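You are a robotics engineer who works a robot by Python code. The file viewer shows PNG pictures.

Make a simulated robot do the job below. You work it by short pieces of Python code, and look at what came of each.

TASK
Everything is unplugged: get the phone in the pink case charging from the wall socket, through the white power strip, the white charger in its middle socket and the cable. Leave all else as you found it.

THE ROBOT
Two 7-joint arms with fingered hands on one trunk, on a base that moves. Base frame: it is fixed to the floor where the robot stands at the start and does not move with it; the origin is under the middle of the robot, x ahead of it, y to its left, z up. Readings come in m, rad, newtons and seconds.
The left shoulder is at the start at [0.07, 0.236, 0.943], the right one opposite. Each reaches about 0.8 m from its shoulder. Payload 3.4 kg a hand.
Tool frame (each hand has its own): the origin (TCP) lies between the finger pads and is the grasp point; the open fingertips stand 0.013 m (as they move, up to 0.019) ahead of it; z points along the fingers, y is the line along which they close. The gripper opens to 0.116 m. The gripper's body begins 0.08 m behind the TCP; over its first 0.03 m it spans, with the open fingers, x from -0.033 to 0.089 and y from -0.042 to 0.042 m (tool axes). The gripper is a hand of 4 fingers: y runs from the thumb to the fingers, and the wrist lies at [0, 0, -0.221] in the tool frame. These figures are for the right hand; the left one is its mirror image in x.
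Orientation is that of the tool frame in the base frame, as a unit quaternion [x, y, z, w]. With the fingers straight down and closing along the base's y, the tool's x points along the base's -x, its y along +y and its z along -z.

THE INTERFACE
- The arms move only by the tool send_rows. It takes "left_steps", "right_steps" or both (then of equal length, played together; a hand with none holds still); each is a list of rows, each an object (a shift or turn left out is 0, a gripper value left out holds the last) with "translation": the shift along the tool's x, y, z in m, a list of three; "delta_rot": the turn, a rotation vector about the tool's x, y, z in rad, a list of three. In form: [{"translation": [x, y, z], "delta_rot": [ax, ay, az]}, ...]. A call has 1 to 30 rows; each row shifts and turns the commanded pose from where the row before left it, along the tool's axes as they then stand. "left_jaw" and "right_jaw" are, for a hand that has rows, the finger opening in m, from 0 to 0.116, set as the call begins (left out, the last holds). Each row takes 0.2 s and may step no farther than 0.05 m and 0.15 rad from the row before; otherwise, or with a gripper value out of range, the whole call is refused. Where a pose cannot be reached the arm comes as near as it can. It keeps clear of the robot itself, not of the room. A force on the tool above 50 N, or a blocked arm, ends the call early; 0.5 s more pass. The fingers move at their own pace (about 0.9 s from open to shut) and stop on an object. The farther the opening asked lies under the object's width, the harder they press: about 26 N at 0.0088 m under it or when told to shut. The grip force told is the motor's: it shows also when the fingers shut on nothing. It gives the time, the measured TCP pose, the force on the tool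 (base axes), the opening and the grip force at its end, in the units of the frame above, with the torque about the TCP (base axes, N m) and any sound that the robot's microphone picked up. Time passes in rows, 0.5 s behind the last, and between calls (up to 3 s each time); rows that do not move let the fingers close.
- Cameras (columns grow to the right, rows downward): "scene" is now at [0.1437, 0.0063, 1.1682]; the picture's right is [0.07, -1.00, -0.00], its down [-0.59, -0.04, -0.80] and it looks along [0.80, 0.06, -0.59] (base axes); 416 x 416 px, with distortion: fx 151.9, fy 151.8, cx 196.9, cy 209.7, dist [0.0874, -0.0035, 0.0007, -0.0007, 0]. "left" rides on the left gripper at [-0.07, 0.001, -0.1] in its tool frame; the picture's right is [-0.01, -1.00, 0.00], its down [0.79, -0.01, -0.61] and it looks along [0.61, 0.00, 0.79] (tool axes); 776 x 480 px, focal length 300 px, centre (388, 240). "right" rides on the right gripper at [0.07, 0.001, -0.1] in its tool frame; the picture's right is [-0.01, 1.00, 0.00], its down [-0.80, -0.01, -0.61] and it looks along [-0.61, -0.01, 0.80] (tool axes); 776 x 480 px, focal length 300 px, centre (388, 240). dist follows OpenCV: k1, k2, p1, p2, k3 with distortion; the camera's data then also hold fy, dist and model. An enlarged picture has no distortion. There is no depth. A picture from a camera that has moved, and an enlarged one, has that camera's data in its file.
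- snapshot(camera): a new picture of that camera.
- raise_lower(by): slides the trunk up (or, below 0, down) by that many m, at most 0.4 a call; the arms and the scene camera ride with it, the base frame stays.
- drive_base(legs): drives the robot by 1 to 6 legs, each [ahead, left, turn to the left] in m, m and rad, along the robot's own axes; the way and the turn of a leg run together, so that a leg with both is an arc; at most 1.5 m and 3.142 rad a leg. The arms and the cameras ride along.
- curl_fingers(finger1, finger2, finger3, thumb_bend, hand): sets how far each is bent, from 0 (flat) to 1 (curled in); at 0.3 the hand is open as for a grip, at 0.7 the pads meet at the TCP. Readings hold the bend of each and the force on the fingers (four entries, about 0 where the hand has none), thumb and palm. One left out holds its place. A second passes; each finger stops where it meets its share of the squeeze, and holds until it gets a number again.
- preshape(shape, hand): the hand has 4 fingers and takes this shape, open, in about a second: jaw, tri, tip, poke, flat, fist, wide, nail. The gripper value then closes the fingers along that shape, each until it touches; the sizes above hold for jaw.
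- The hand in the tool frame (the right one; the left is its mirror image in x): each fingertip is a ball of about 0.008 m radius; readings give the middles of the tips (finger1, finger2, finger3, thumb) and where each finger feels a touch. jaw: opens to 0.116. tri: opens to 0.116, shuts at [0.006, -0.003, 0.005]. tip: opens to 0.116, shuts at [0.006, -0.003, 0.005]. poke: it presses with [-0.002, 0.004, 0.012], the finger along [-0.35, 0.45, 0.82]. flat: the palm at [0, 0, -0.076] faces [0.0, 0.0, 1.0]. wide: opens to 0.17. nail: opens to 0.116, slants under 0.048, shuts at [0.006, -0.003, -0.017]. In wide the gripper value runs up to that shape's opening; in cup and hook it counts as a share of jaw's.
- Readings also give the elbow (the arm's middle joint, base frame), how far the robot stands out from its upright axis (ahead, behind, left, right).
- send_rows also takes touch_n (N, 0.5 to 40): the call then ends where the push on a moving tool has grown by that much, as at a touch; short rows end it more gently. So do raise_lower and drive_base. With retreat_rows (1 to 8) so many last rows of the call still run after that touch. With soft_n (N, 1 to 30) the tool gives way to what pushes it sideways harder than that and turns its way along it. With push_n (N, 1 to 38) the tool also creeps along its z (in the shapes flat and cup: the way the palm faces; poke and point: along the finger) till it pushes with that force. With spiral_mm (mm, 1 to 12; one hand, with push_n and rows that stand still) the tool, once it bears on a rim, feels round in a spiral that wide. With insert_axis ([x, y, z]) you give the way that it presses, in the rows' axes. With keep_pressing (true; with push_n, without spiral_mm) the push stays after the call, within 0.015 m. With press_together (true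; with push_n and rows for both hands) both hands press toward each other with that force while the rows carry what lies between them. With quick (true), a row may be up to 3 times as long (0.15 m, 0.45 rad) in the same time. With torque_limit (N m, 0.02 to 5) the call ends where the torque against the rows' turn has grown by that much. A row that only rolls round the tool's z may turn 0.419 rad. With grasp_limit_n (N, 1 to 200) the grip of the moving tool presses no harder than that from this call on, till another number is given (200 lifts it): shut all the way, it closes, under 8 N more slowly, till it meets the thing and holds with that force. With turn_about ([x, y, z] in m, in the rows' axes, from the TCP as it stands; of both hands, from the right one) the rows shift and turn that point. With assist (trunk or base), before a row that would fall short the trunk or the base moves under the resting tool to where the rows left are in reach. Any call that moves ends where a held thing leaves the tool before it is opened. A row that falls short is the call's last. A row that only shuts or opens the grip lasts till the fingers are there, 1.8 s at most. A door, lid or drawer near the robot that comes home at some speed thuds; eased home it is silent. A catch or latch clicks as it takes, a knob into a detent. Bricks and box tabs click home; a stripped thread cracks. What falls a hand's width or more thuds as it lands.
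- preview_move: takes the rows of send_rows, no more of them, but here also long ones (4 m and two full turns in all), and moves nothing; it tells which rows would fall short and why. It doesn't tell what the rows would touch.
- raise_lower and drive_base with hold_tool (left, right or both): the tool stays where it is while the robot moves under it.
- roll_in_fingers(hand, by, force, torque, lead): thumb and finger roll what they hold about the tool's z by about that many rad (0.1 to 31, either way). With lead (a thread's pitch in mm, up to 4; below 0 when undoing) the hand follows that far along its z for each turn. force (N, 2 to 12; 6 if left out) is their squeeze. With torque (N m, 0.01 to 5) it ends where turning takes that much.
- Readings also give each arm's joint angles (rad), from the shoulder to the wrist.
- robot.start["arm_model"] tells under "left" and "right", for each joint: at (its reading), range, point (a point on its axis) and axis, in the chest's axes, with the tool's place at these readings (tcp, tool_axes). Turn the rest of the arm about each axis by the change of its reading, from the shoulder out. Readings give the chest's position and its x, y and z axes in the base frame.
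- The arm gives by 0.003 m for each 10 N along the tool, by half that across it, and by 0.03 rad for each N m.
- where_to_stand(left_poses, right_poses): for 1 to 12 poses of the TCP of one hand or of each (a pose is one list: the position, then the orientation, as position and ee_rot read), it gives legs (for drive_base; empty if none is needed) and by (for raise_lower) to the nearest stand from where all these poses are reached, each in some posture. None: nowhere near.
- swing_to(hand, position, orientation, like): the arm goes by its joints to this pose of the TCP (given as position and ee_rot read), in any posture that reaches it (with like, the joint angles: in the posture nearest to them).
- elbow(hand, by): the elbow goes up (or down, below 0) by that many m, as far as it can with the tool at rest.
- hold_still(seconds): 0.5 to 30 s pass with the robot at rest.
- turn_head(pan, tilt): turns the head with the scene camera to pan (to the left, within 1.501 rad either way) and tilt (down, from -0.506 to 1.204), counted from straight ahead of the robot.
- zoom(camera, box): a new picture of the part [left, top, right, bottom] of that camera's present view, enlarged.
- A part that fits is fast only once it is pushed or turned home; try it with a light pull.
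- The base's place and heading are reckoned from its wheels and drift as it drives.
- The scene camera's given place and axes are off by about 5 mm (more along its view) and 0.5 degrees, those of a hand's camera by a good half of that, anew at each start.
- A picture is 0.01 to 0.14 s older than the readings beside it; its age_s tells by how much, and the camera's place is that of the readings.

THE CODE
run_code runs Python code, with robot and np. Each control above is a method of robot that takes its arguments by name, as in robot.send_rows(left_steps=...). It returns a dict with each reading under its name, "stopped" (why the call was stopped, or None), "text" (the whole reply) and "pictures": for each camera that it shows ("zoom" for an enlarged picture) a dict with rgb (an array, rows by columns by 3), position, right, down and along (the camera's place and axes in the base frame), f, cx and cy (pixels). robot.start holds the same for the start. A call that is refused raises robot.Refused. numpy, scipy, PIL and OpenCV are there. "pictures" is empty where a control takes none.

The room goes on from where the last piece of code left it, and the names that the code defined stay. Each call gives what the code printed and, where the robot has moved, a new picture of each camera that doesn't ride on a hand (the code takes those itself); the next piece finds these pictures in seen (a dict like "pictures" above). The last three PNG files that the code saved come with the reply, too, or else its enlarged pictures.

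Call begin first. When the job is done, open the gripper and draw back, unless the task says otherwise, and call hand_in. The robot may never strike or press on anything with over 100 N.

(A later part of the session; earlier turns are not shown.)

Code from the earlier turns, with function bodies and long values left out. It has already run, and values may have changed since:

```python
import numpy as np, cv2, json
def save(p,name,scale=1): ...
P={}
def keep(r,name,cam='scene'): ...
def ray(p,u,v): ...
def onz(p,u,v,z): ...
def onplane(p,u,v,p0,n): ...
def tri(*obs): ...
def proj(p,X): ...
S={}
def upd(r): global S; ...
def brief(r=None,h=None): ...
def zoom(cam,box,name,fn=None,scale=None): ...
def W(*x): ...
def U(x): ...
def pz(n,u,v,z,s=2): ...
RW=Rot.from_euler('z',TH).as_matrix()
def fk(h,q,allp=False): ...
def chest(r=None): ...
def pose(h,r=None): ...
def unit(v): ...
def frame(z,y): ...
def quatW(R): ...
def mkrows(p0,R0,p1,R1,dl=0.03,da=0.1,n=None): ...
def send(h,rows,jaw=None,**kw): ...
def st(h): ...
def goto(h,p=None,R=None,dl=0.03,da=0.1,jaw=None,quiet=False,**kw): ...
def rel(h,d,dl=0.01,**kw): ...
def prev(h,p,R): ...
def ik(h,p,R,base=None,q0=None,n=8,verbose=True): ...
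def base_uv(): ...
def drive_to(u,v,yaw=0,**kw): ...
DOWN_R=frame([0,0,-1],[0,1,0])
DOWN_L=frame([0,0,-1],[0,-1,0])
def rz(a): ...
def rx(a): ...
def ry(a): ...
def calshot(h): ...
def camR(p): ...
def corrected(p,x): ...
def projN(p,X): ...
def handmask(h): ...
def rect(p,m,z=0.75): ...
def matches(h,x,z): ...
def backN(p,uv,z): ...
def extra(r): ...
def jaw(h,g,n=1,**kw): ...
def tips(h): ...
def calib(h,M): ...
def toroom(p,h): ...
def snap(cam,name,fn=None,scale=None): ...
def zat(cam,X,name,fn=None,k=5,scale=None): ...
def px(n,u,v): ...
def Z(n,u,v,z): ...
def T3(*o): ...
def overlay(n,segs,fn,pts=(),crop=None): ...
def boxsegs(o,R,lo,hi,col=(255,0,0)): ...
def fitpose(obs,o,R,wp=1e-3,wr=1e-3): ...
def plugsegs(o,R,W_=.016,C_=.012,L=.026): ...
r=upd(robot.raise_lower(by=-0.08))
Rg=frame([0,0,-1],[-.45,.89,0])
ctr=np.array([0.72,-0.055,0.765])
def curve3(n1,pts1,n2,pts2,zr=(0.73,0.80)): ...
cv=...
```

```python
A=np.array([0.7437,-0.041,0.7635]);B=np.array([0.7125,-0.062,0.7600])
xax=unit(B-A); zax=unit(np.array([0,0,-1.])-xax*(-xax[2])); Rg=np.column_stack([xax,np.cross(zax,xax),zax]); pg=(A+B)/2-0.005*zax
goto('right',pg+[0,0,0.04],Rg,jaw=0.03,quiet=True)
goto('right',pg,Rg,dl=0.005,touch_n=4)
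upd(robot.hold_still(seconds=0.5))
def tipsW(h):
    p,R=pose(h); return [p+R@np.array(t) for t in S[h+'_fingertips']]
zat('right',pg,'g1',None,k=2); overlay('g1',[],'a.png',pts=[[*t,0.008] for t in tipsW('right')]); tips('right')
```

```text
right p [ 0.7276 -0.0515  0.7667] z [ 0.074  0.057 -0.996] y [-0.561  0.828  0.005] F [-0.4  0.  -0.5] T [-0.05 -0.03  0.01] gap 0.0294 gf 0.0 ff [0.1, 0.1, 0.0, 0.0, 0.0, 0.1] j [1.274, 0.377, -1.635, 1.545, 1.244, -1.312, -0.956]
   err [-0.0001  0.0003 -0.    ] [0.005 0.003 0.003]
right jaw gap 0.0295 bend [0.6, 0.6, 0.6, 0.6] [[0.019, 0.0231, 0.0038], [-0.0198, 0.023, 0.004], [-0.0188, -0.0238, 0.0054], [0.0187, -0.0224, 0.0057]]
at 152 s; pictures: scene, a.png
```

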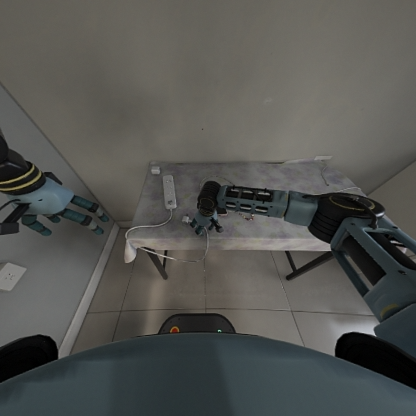

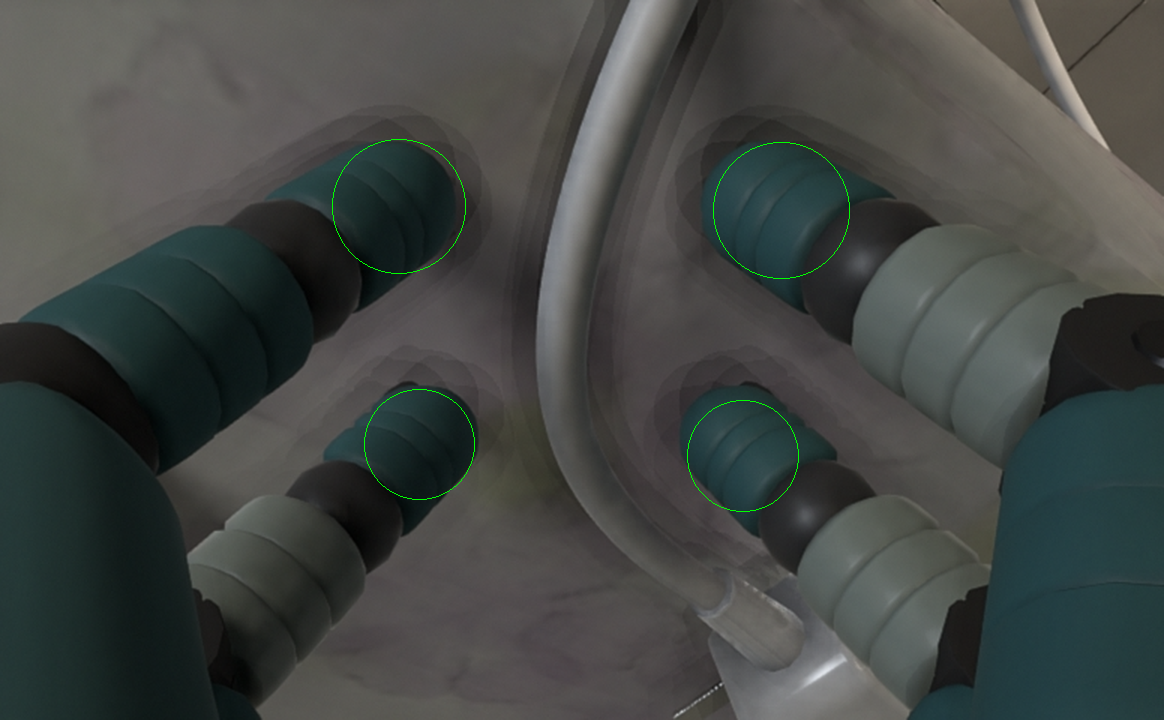

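```python
jaw('right',0.0,5,grasp_limit_n=18); st('right'); tips('right')
zat('right',pg,'g2','a.png',k=2)
rel('right',[0,0,0.03],dl=0.006); tips('right')
zat('right',pg+[0.01,0.02,0.03],'g3','b.png',k=2)
zat('scene',[0.74,-0.02,0.79],'g3s','c.png',k=5);
```

```text
right p [ 0.728  -0.0514  0.7667] z [ 0.074  0.057 -0.996] y [-0.561  0.828  0.005] F [ 0.4 -0.1  1.4] T [ 0.01 -0.01  0.  ] gap 0.0003 gf 17.8 ff [0.0, 0.1, 0.1, 0.0, 0.0, 0.0] j [1.274, 0.375, -1.634, 1.541, 1.244, -1.312, -0.958]
right jaw gap 0.0003 bend [0.69, 0.69, 0.7, 0.7] [[0.0195, 0.009, 0.0051], [-0.0184, 0.0092, 0.0059], [-0.0185, -0.0067, 0.0054], [0.0188, -0.0066, 0.0046]]
right p [ 0.7294 -0.0509  0.7957] z [ 0.076  0.057 -0.995] y [-0.561  0.828  0.005] F [ 0.4  0.8 -0.1] T [0.01 0.   0.  ] gap 0.0003 gf 18.3 ff [0.0, 0.0, 0.1, 0.0, 0.0, 0.0] j [1.316, 0.394, -1.599, 1.588, 1.279, -1.368, -0.949]
right jaw gap 0.0003 bend [0.7, 0.7, 0.7, 0.71] [[0.0187, 0.0075, 0.0052], [-0.018, 0.008, 0.0056], [-0.0195, -0.0065, 0.0042], [0.0193, -0.0069, 0.0044]]
at 156 s; pictures: scene, a.png, b.png, c.png
```

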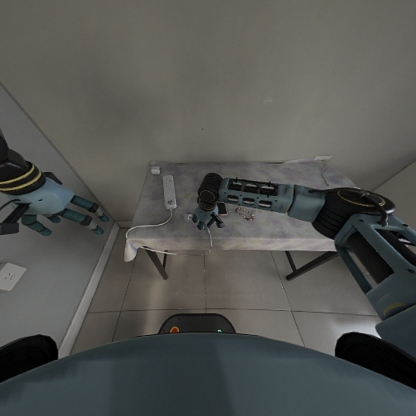

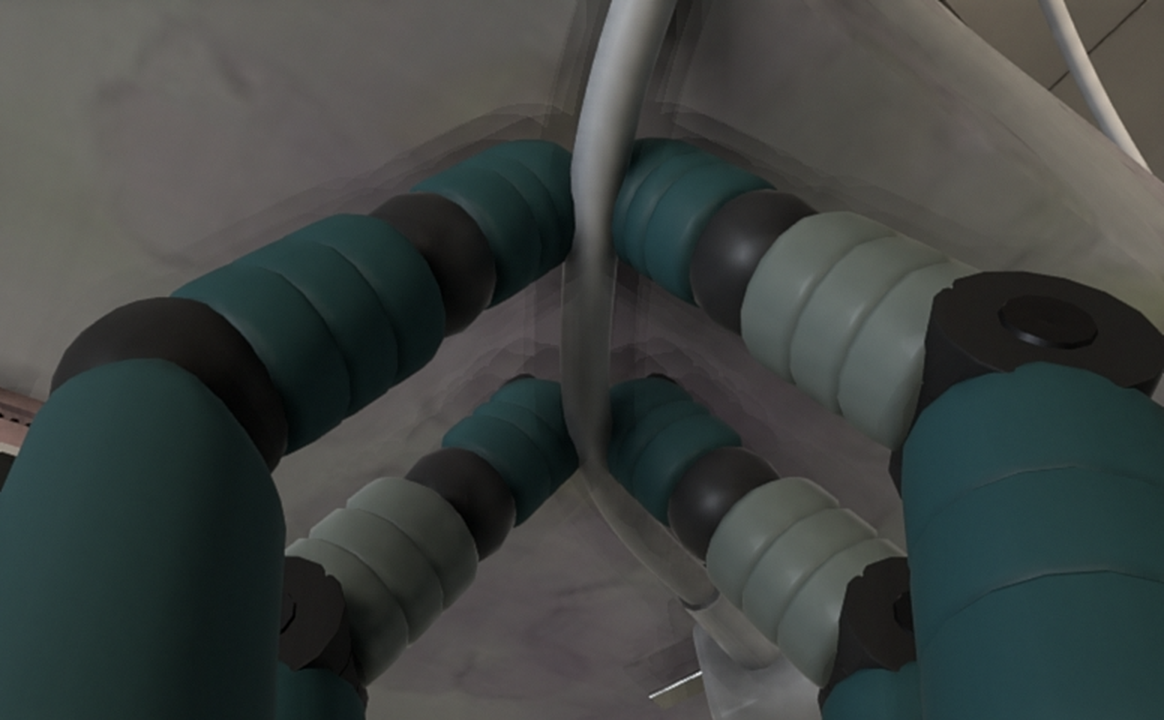

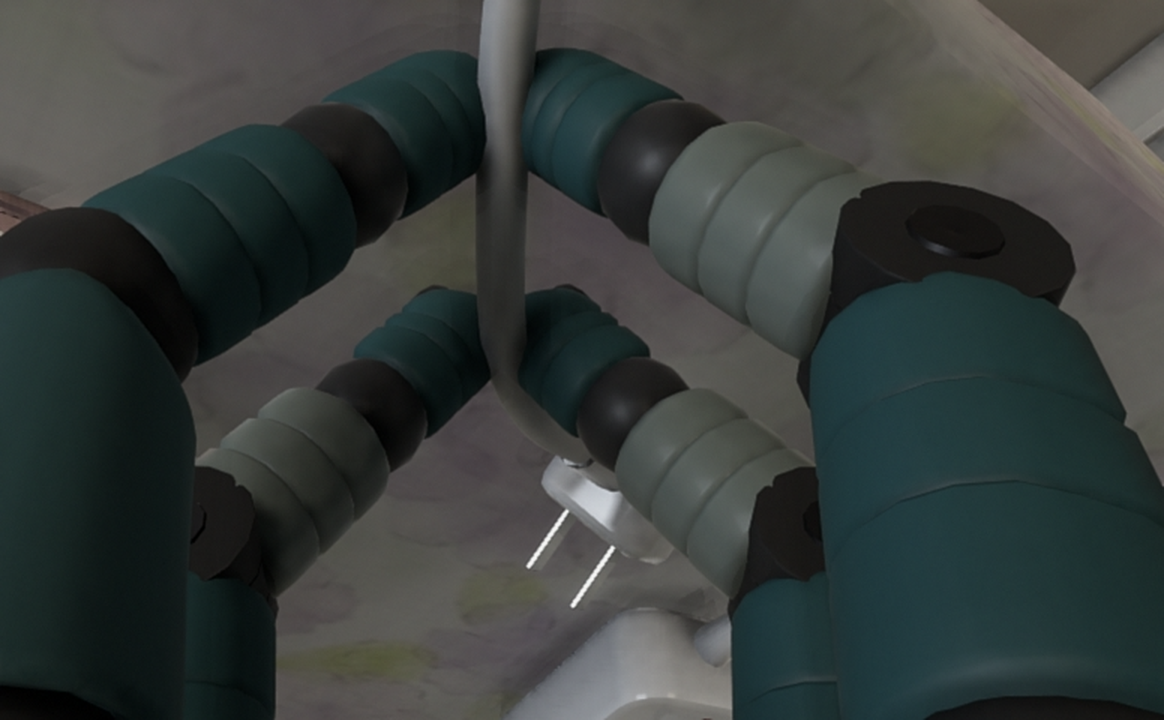

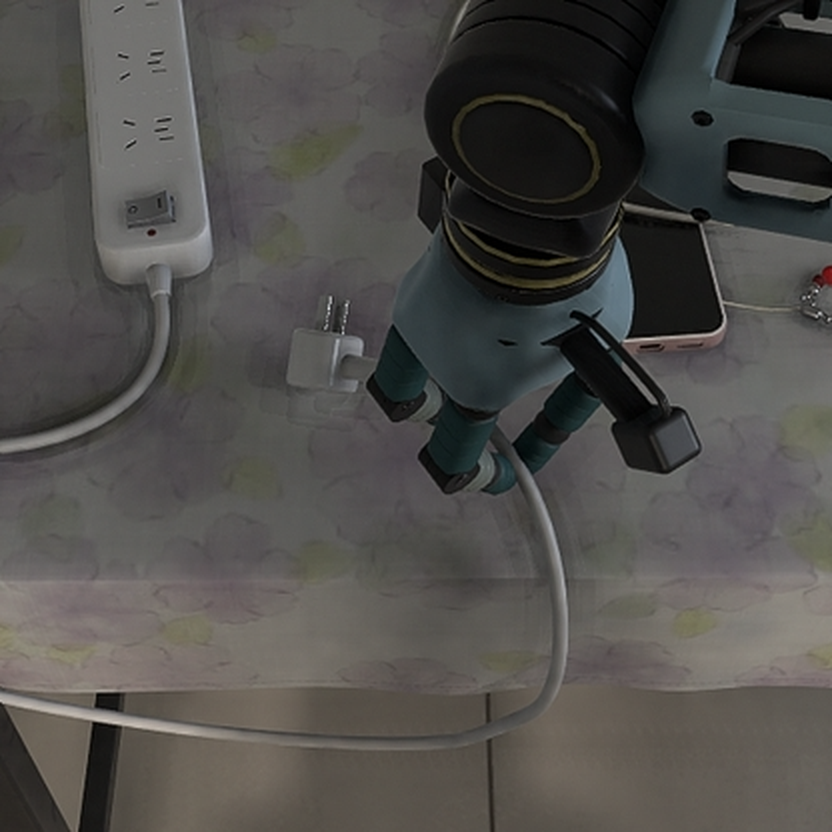

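```python
p,R=pose('right')
goto('right',[0.75,-0.06,0.85],rz(-20)@R,dl=0.008,da=0.04)
zat('scene',[0.76,-0.02,0.83],'g4s','a.png',k=4)
zat('right',[0.78,-0.02,0.83],'g4','b.png',k=2)
goto('left',[0.68,0.17,0.95],frame([0.5,-0.5,-0.7],[-0.7,-0.7,0]))
snap('left','g4l','c.png');
```

```text
right p [ 0.7486 -0.059   0.8504] z [ 0.091  0.022 -0.996] y [-0.245  0.969 -0.001] F [-0.  -0.4 -0.8] T [ 0.    0.   -0.01] gap 0.0003 gf 17.8 ff [0.0, 0.0, 0.0, 0.0, 0.0, 0.0] j [1.398, 0.389, -1.532, 1.566, 1.333, -1.484, -0.642]
   err [-0.0014  0.001   0.0004] [-0.006 -0.     0.002]
left p [0.6791 0.169  0.9509] z [ 0.501 -0.503 -0.705] y [-0.708 -0.706  0.001] F [ 0.4  0.1 -0.1] T [-0.02  0.03 -0.02] gap 0.0999 gf 0.1 ff [0.1, 0.0, 0.0, 0.0, 0.0, 0.1] j [1.185, 1.599, -1.276, 2.445, 1.44, -0.719, -1.475]
   err [-0.0009 -0.001   0.0009] [ 0.001  0.002 -0.002]
at 161 s; pictures: scene, a.png, b.png, c.png
```

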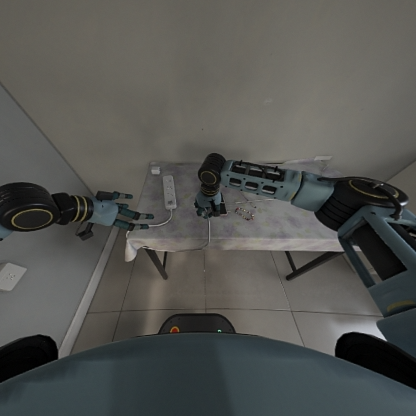

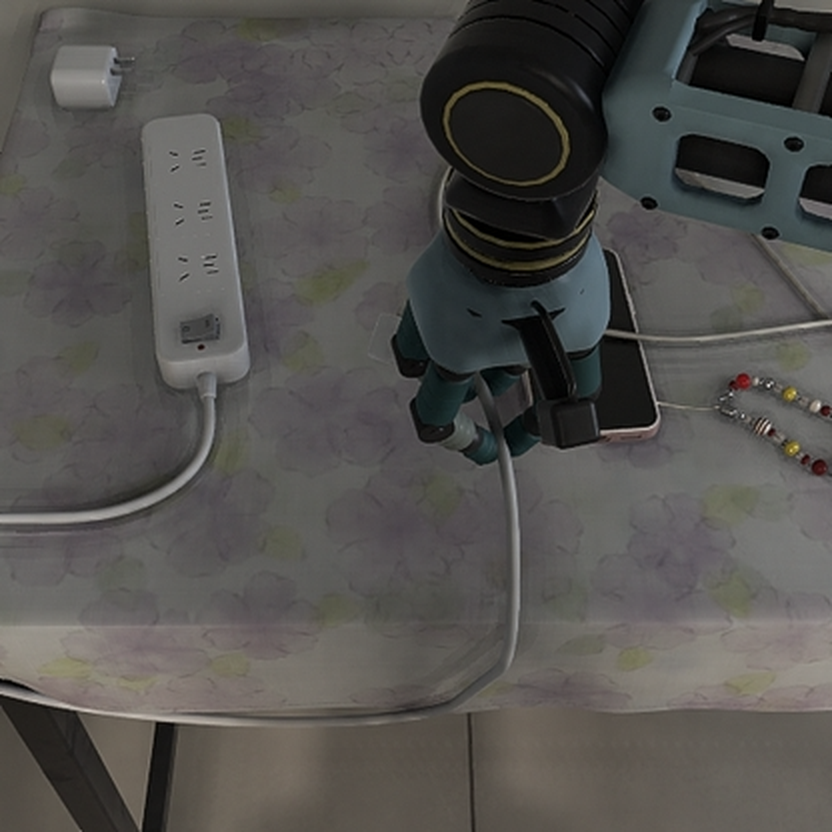

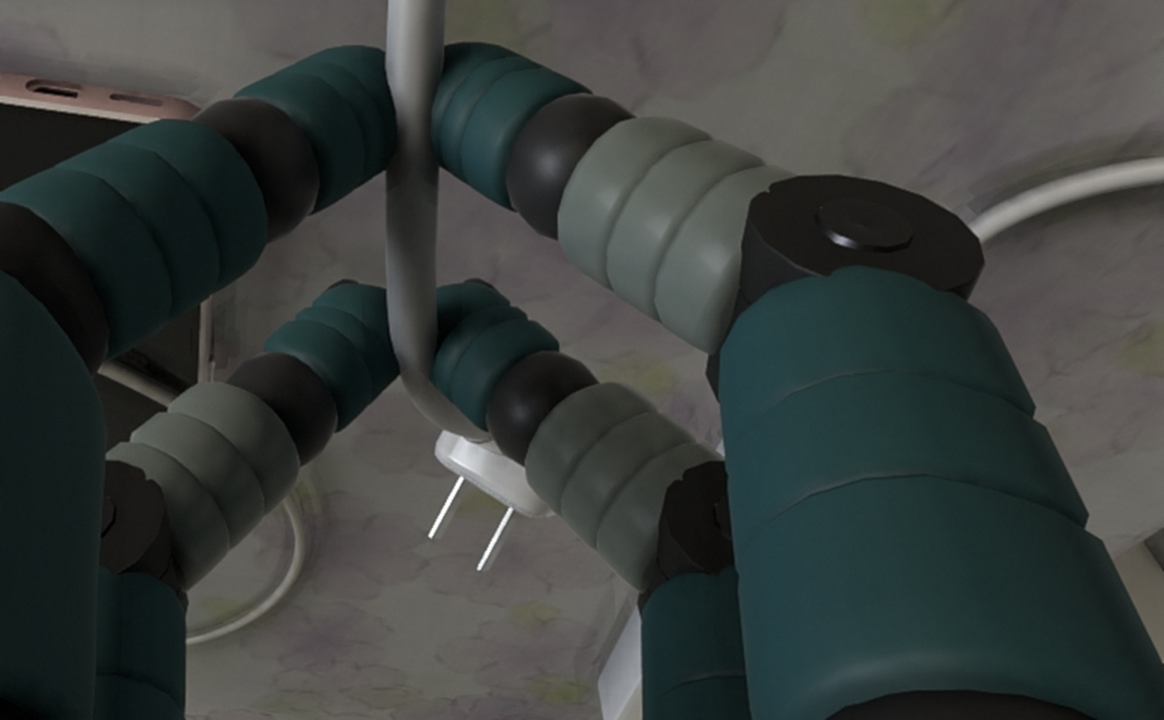

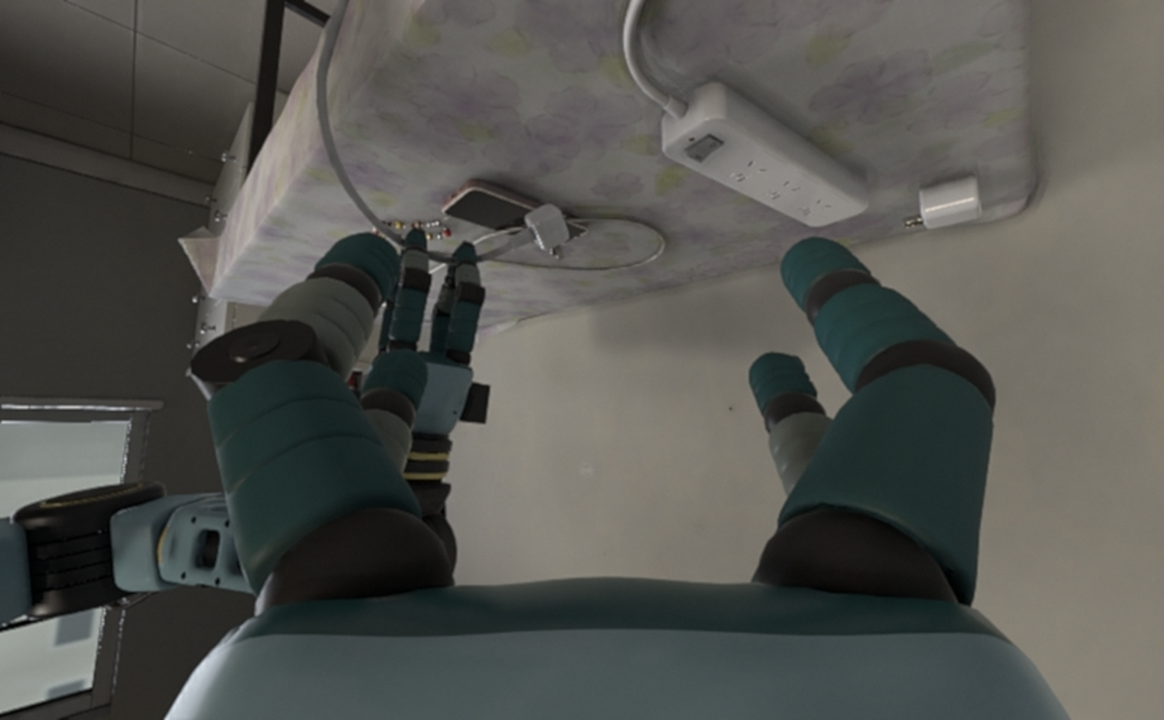

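```python
X,e=T3(('g4l',545,228),('g4',500,470)); print(X,e)
zat('left',X,'h1','a.png',k=6); zat('right',X,'h2','b.png',k=6);
```

```text
[ 0.8238 -0.0189  0.8189] [0.0029, 0.0029]
at 161 s; pictures: a.png, b.png
```

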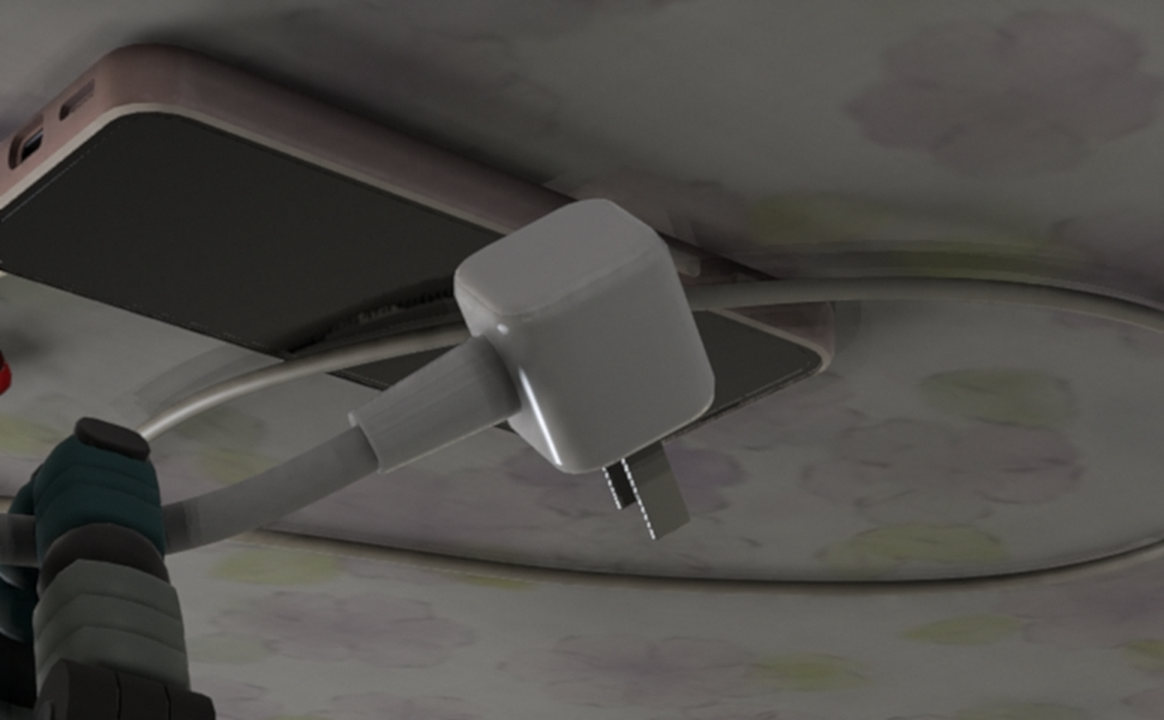

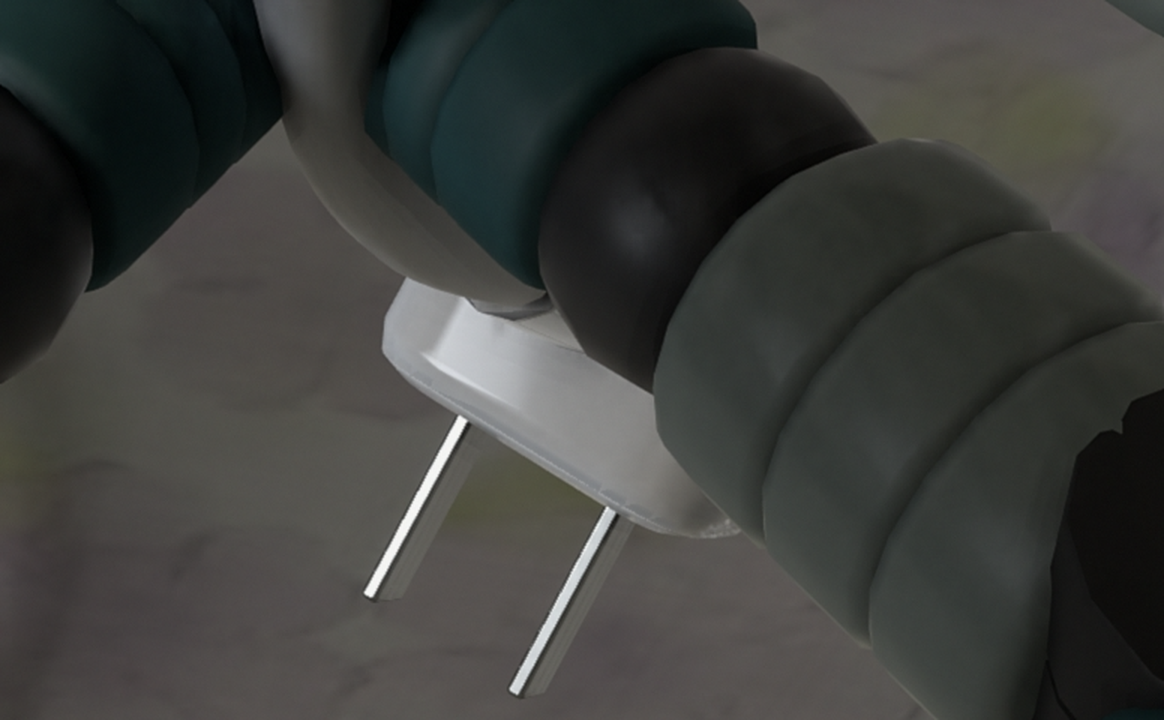

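```python
A=[.0064,.0032,.016];C=[-.0064,.0032,.016];E=[0,.032,-.012];F=[.0071,-.0032,.016]
def plugsegs(o,R,W_=.015,C_=.011,L=.024):
    return boxsegs(o,R,[-W_,-C_,-L],[W_,C_,0])+boxsegs(o,R,[.0056,-.0032,0],[.0071,.0032,.016],(0,255,255))+boxsegs(o,R,[-.0071,-.0032,0],[-.0056,.0032,.016],(0,255,255))+[(o+R@[0,.011,-.012],o+R@[0,.032,-.012],(255,255,0))]
op,Rp=fitpose([('h1',653,538,A),('h1',690,521,F),('h1',620,508,C),('h1',366,443,E),('h2',517,693,A),('h2',371,597,C)],X,frame([.6,-.4,.7],[-.7,-.5,.4]))
print(op,Rp)
overlay('h1',plugsegs(op,Rp),'a.png');overlay('h2',plugsegs(op,Rp),'b.png');
```

```text
res px [ -8.2  -8.1  -4.  -10.7  -4.1 -11.7   2.3  -0.9  -2.1  10.1   0.7   6.7]
[ 0.8292 -0.0192  0.8238] [[-0.2195 -0.6106  0.7609]
 [ 0.7365 -0.6152 -0.2812]
 [ 0.6398  0.4987  0.5847]]
at 161 s; pictures: a.png, b.png
```

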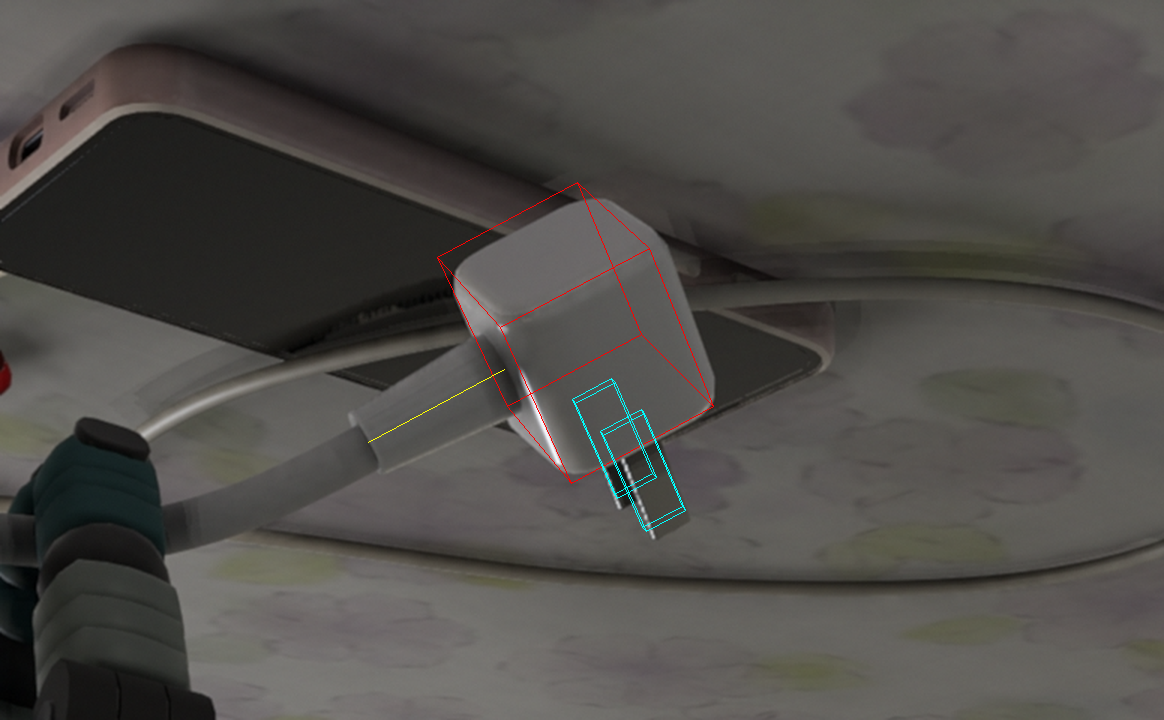

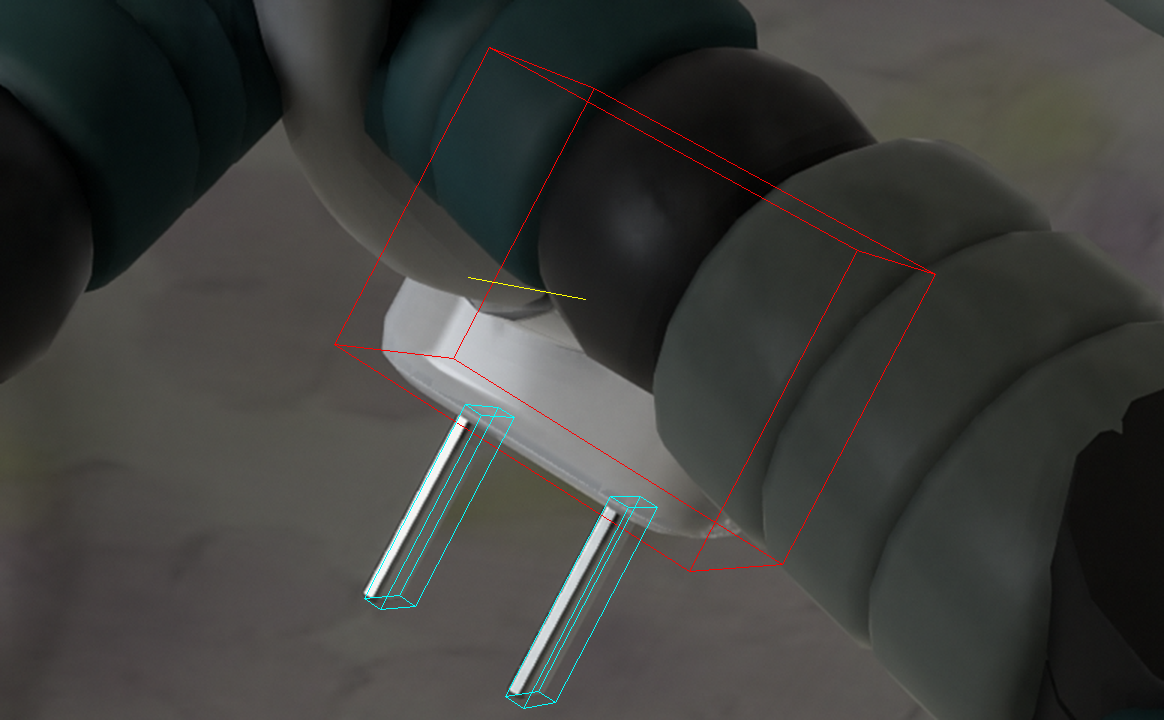

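```python
for yaw in (0,-25):
  for base in ((0.25,-0.025,0,1.128),(0.17,-0.025,0,1.128),(0.17,-0.025,0,1.2)):
    R=rz(yaw)@Rp
    print(yaw,base); ik('left',[0.76,0.05,0.93],R,base,n=5); ik('left',np.array([0.76,0.05,0.93])-0.06*R[:,2],R,base,n=1);
    print(' right');ik('right',[0.69,0.01,0.965],rz(yaw)@pose('right')[1],base,n=1)
snap('scene','s3','a.png');
```

```text
0 (0.25, -0.025, 0, 1.128)
  margin 0.86 [ 0.15  0.46 -0.85  1.63  0.87  0.9  -1.46] elbow [0.38 0.31 0.88]
  margin 0.86 [-0.04  0.46 -0.76  1.64  0.69  0.97 -1.36] elbow [0.33 0.31 0.87]
 right
  margin 0.54 [ 1.83  0.2  -1.68  1.59  1.74 -1.47 -0.44] elbow [ 0.58 -0.29  1.2 ]
0 (0.17, -0.025, 0, 1.128)
  margin 0.75 [ 0.4   0.35 -0.89  1.31  0.88  0.9  -1.32] elbow [0.36 0.28 0.89]
  margin 0.80 [ 0.25  0.4  -0.86  1.37  0.79  0.98 -1.29] elbow [0.32 0.3  0.88]
 right
  margin 0.48 [ 1.75  0.08 -1.65  1.18  1.69 -1.52 -0.72] elbow [ 0.51 -0.25  1.18]
0 (0.17, -0.025, 0, 1.2)
  margin 0.61 [ 0.45  0.21 -0.96  0.91  0.78  1.13 -1.15] elbow [0.37 0.25 0.96]
  margin 0.64 [ 0.3   0.24 -0.88  0.95  0.65  1.2  -1.12] elbow [0.34 0.25 0.95]
 right
  margin 0.48 [ 1.58  0.08 -1.64  1.2   1.53 -1.45 -0.69] elbow [ 0.51 -0.26  1.2 ]
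-25 (0.25, -0.025, 0, 1.128)
  margin 0.97 [ 0.25  0.57 -0.83  1.53  0.46  0.89 -0.75] elbow [0.4  0.34 0.9 ]
  margin 0.00 [-0.04 -0.23  0.12  1.53  2.13 -1.11 -3.  ] elbow [0.34 0.15 0.86]
  margin 1.00 [ 0.11  0.62 -0.76  1.51  0.38  1.01 -0.7 ] elbow [0.36 0.35 0.9 ]
 right
  margin 0.51 [ 1.85  0.16 -1.7   1.56  1.75 -1.49 -0.01] elbow [ 0.58 -0.28  1.2 ]
-25 (0.17, -0.025, 0, 1.128)
  margin 0.82 [ 0.5   0.42 -0.88  1.15  0.41  0.96 -0.59] elbow [0.38 0.3  0.91]
  margin 0.00 [ 0.32 -0.35  0.41  1.15  1.89 -1.26 -3.  ] elbow [0.35 0.13 0.89]
  margin 0.86 [ 0.35  0.46 -0.77  1.17  0.3   1.05 -0.54] elbow [0.34 0.31 0.9 ]
 right
  margin 0.44 [ 1.76  0.04 -1.67  1.15  1.69 -1.55 -0.28] elbow [ 0.51 -0.24  1.18]
-25 (0.17, -0.025, 0, 1.2)
  margin 0.63 [ 0.58  0.23 -0.96  0.67  0.38  1.25 -0.55] elbow [0.4  0.25 0.98]
  margin 0.60 [ 0.48  0.26 -0.86  0.64  0.28  1.36 -0.52] elbow [0.38 0.26 0.97]
 right
  margin 0.45 [ 1.59  0.05 -1.66  1.17  1.54 -1.48 -0.26] elbow [ 0.51 -0.25  1.2 ]
at 161 s; pictures: a.png
```

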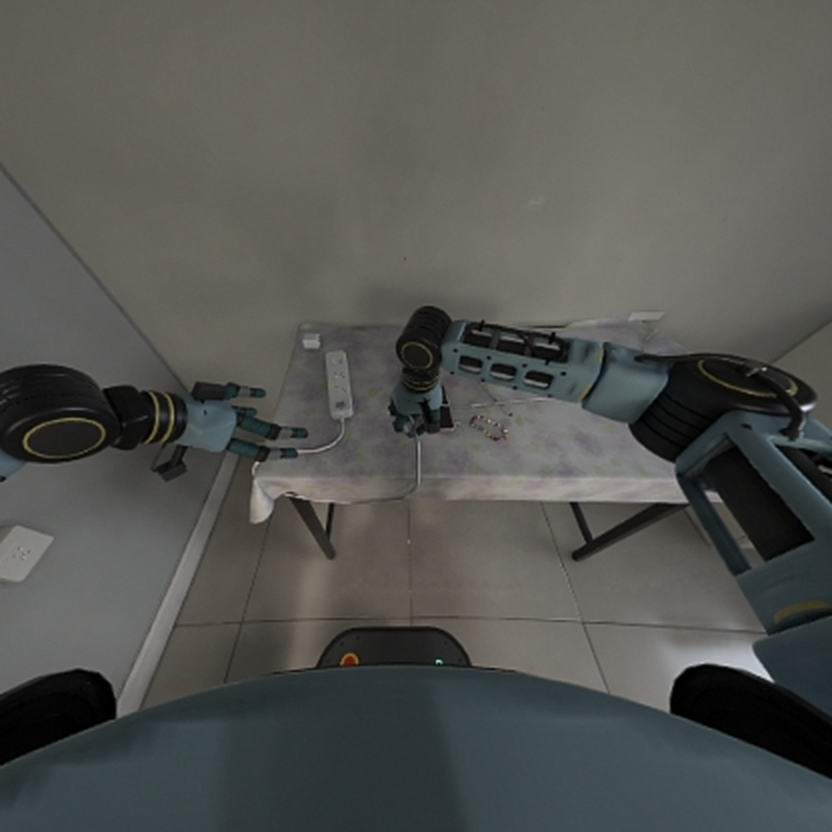

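```python
goto('left',[0.66,0.24,0.96],frame([0.6,-0.6,-0.5],[-0.7,-0.7,0]),quiet=True)
p,R=pose('right')
goto('right',[0.70,0.01,0.90],rz(-10)@R,dl=0.008,da=0.04)
goto('right',[0.69,0.02,0.945],rz(-15)@R,dl=0.008,da=0.04)
upd(robot.hold_still(seconds=1))
snap('left','h3','a.png'); zat('right',[0.77,0.04,0.91],'h4','b.png',k=2); zat('scene',[0.70,0.1,0.80],'h5','c.png',k=2.5);
```

```text
right p [0.6999 0.0087 0.9021] z [ 0.1    0.005 -0.995] y [-0.072  0.997 -0.002] F [ 0.8  0.3 -0.2] T [-0.    0.02  0.  ] gap 0.0003 gf 18.0 ff [0.1, 0.1, 0.1, 0.0, 0.1, 0.1] j [1.484, 0.209, -1.487, 1.613, 1.391, -1.613, -0.253]
   err [-0.0001 -0.0013  0.0021] [-0.001 -0.004 -0.002]
right p [0.6908 0.0203 0.9436] z [ 0.093 -0.004 -0.996] y [ 0.017  1.    -0.002] F [ 0.9 -0.2 -1.1] T [0.02 0.   0.01] gap 0.0003 gf 18.4 ff [0.1, 0.1, 0.0, 0.0, 0.0, 0.1] j [1.543, 0.161, -1.422, 1.599, 1.454, -1.705, -0.138]
   err [ 0.0008  0.0003 -0.0014] [-0.002  0.003 -0.003]
at 168 s; pictures: scene, a.png, b.png, c.png
```

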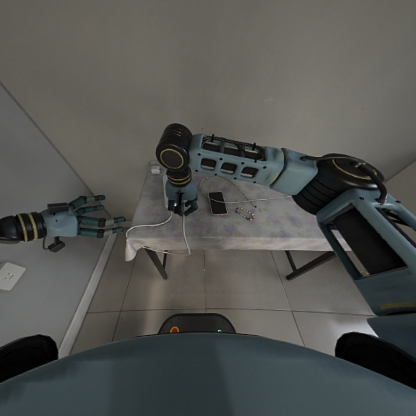

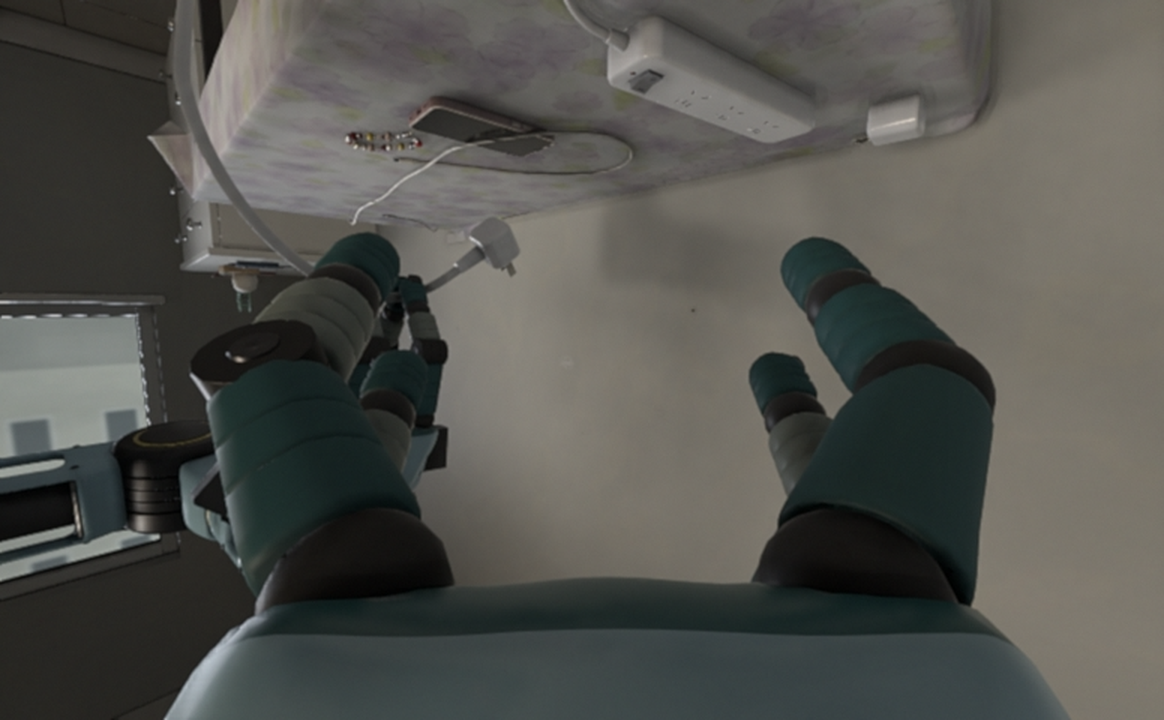

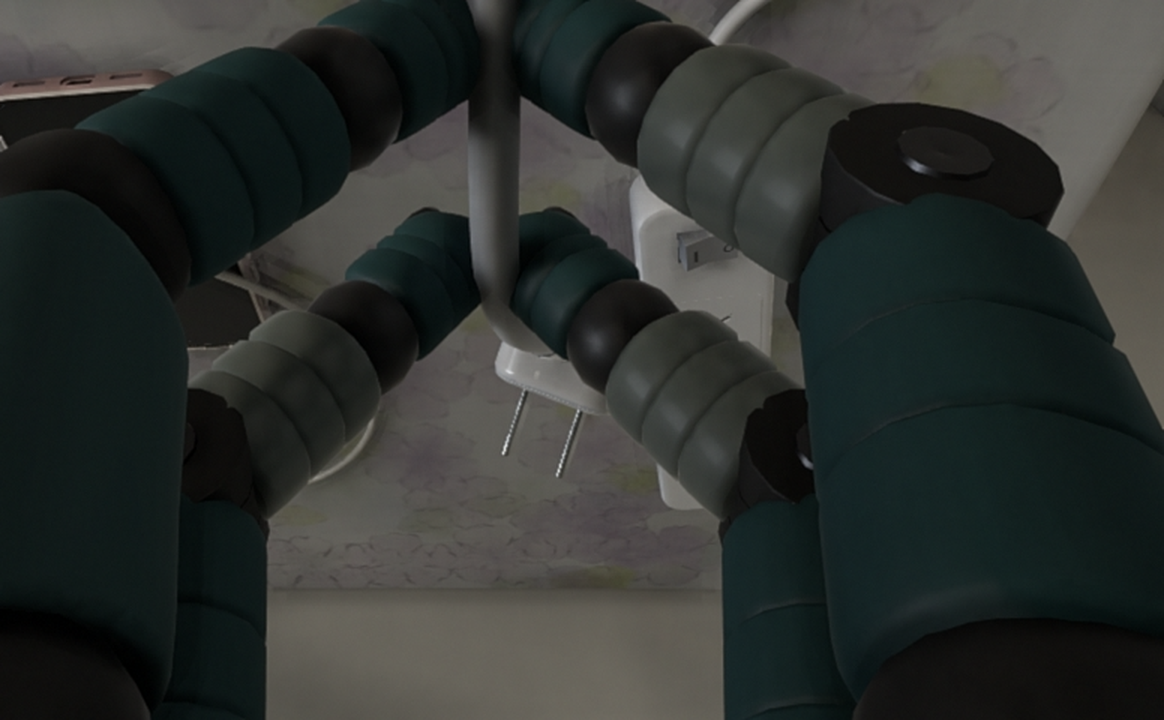

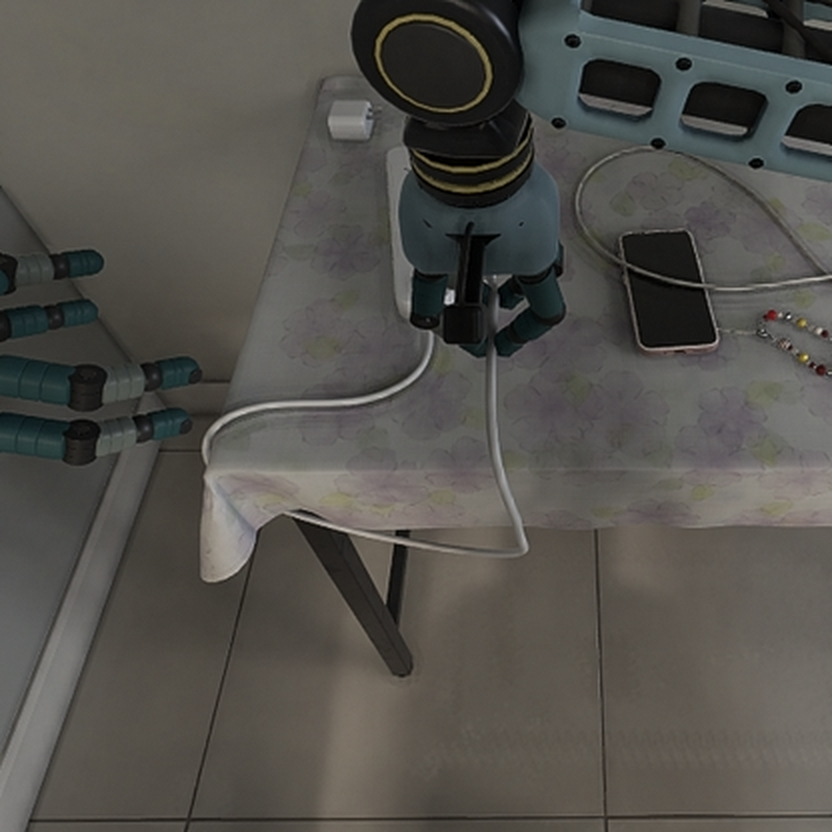

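```python
X,e=T3(('h3',497,245),('h4',560,360)); print(X,e)
zat('left',X,'h1','a.png',k=6); zat('right',X,'h2','b.png',k=6);
Rl=frame([0.78,-0.45,0.42],[-0.6,-0.6,0.45])
prev('left',[0.66,0.17,0.90],Rl); ik('left',[0.66,0.17,0.90],Rl); st('left')
```

```text
[0.7737 0.0356 0.9072] [0.0, 0.0]
left hand would fall short: row 2, 3, 4 (row 2: joint 3, 7 at its end (1 is at the shoulder); short by 0.012 m and 0.14 rad; another posture of the arm reaches the last pose; with assist the robot looks for a place from which the rows are in reach)
left fingertips at the last pose, as now bent (base frame): [[0.641, -0.003, 0.916], [0.644, 0.021, 0.946], [0.728, 0.079, 0.891], [0.725, 0.055, 0.861]]
  margin 0.52 [-0.11  1.14 -0.9   1.99  1.01  1.07 -1.41] elbow [0.33 0.46 0.99]
  margin 0.08 [ 2.89  2.06  2.41  1.99  0.92  1.01 -1.36] elbow [0.31 0.45 0.98]
  margin 0.00 [-0.49 -0.34  0.39  1.99  2.04 -1.15 -3.  ] elbow [0.22 0.14 0.88]
  margin 0.52 [-0.55  0.74 -0.27  1.99  0.44  0.78 -1.01] elbow [0.24 0.39 0.93]
  margin 0.52 [-0.39  0.98 -0.54  1.99  0.79  0.92 -1.27] elbow [0.28 0.44 0.96]
left p [0.6606 0.2397 0.9583] z [ 0.611 -0.606 -0.509] y [-0.705 -0.709 -0.002] F [-0.1  0.3 -0.1] T [ 0.03  0.03 -0.01] gap 0.0999 gf 0.1 ff [0.0, 0.0, 0.1, 0.1, 0.0, 0.0] j [1.292, 1.967, -1.552, 2.412, 2.197, -0.419, -2.433]
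at 168 s; pictures: scene, a.png, b.png
```

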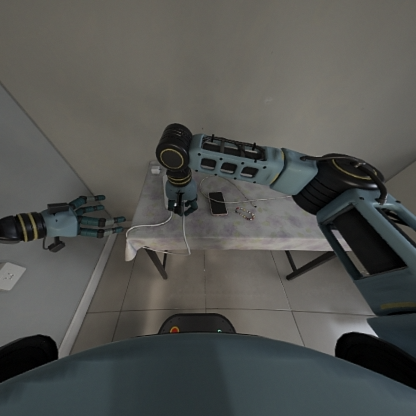

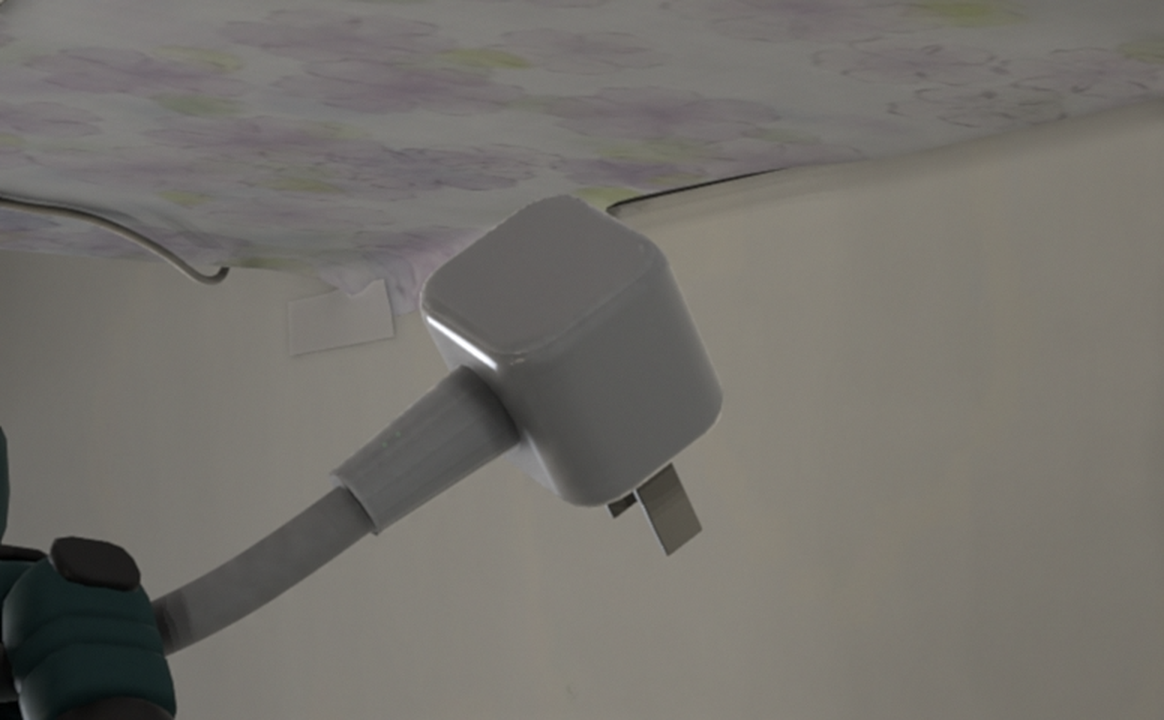

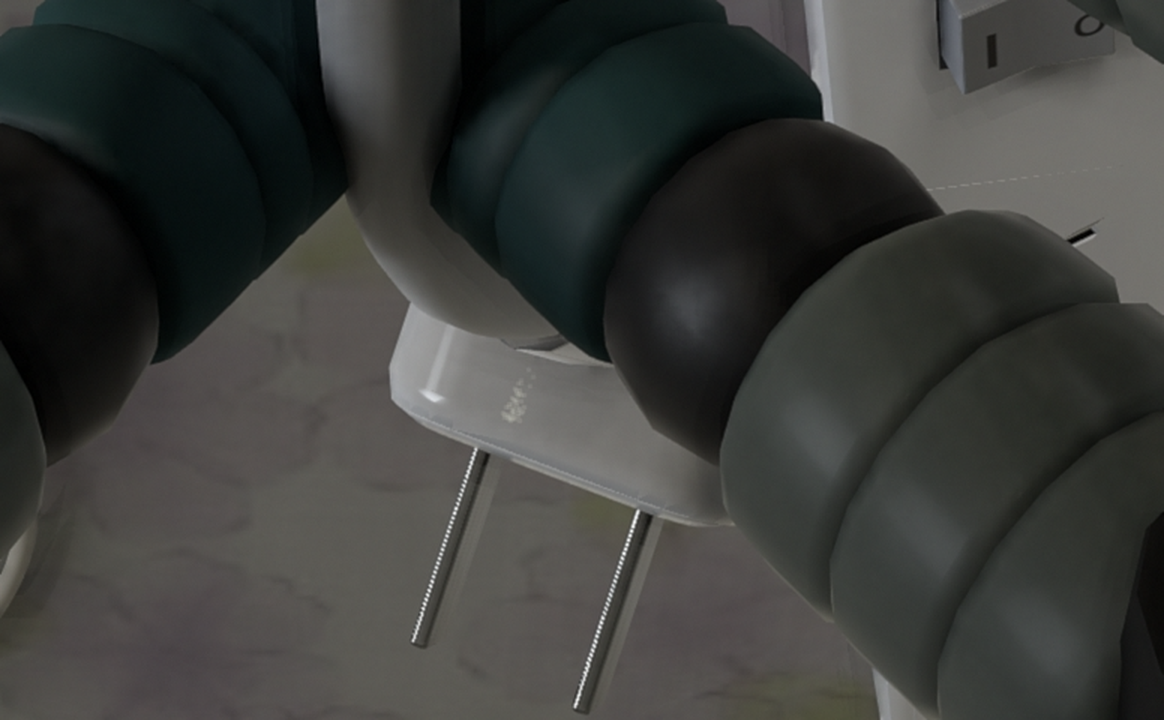

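```python
op,Rp=fitpose([('h1',668,555,A),('h1',702,530,F),('h1',613,518,C),('h1',355,503,E),('h2',581,712,A),('h2',419,645,C)],X,Rp)
print(op,Rp)
def jpath(h,q1,n=8):
    c,C=chest(); c=U(c); C=RW.T@C; q0=np.array(S[h+'_joint angles'])
    for t in np.linspace(0,1,n+1):
        p,R,pts=fk(h,q0+(q1-q0)*t,True); sg=1 if h=='right' else -1
        print('tcp',(c+C@p).round(2),'cam',(c+C@(p+R@[sg*.08,0,-.1])).round(2),'wrist',(c+C@pts[5]).round(2),'elbow',(c+C@pts[3]).round(2))
def swing(h,p,R,like=None):
    k={} if like is None else {'like':[float(x) for x in like]}
    r=upd(robot.swing_to(hand=h,position=W(p).tolist(),orientation=quatW(R),**k)); extra(r); st(h); return r
pl=[0.68,0.24,0.97]; Rl=frame([0.85,-0.45,0.2],[-0.5,-0.75,0.35])
s=ik('left',pl,Rl,q0=[0.3,1.4,-1.1,2.1,1.2,0.9,-1.6],n=1); q1=s[0][1]; jpath('left',q1)
```

```text
res px [ -9.9  -5.3  -2.6  -6.7  -4.3 -10.    1.3  -0.6   2.5   8.    2.2   6. ]
[0.777  0.0351 0.9146] [[-0.0317 -0.7232  0.6899]
 [ 0.8849 -0.3412 -0.317 ]
 [ 0.4646  0.6004  0.6508]]
  margin 0.21 [ 0.22  1.71 -1.13  2.3   1.42  1.   -1.53] elbow [0.33 0.49 1.14]
tcp [0.66 0.24 0.96] cam [0.57 0.33 0.94] wrist [0.52 0.37 1.07] elbow [0.25 0.48 1.15]
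tcp [0.68 0.25 0.95] cam [0.58 0.33 0.93] wrist [0.53 0.37 1.06] elbow [0.26 0.48 1.16]
tcp [0.69 0.26 0.94] cam [0.59 0.33 0.91] wrist [0.53 0.37 1.04] elbow [0.27 0.48 1.16]
tcp [0.71 0.26 0.94] cam [0.6  0.32 0.9 ] wrist [0.53 0.36 1.02] elbow [0.28 0.49 1.16]
tcp [0.71 0.26 0.94] cam [0.61 0.31 0.89] wrist [0.52 0.36 1.  ] elbow [0.3  0.49 1.16]
tcp [0.71 0.26 0.95] cam [0.61 0.3  0.88] wrist [0.52 0.36 0.98] elbow [0.31 0.49 1.16]
tcp [0.71 0.25 0.95] cam [0.61 0.29 0.88] wrist [0.51 0.35 0.96] elbow [0.32 0.49 1.16]
tcp [0.7  0.25 0.96] cam [0.6  0.27 0.88] wrist [0.5  0.35 0.94] elbow [0.33 0.49 1.15]
tcp [0.68 0.24 0.97] cam [0.59 0.25 0.88] wrist [0.49 0.34 0.92] elbow [0.33 0.49 1.14]
at 168 s; pictures: none, as the robot has not moved
```

```python
swing('left',pl,Rl,q1)
gp=op+Rp@[0,0,-0.017]
goto('left',gp-0.07*Rp[:,2]+[0,0.08,0.015],Rp,jaw=0.045,dl=0.02,touch_n=5)
snap('left','h6','a.png'); zat('scene',[0.70,0.1,0.86],'h7','b.png',k=2.5);
```

```text
Traceback (most recent call last):
  File "code33", line 1, in <module>
    swing('left',pl,Rl,q1)
    ~~~~~^^^^^^^^^^^^^^^^^
  File "code32", line 10, in swing
    r=upd(robot.swing_to(hand=h,position=W(p).tolist(),orientation=quatW(R),**k)); extra(r); st(h); return r
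          ~~~~~~~~~~~~~~^^^^^^^^^^^^^^^^^^^^^^^^^^^^^^^^^^^^^^^^^^^^^^^^^^^^^^^^
Refused: it found no way there; nothing moved
at 168 s; pictures: scene
```

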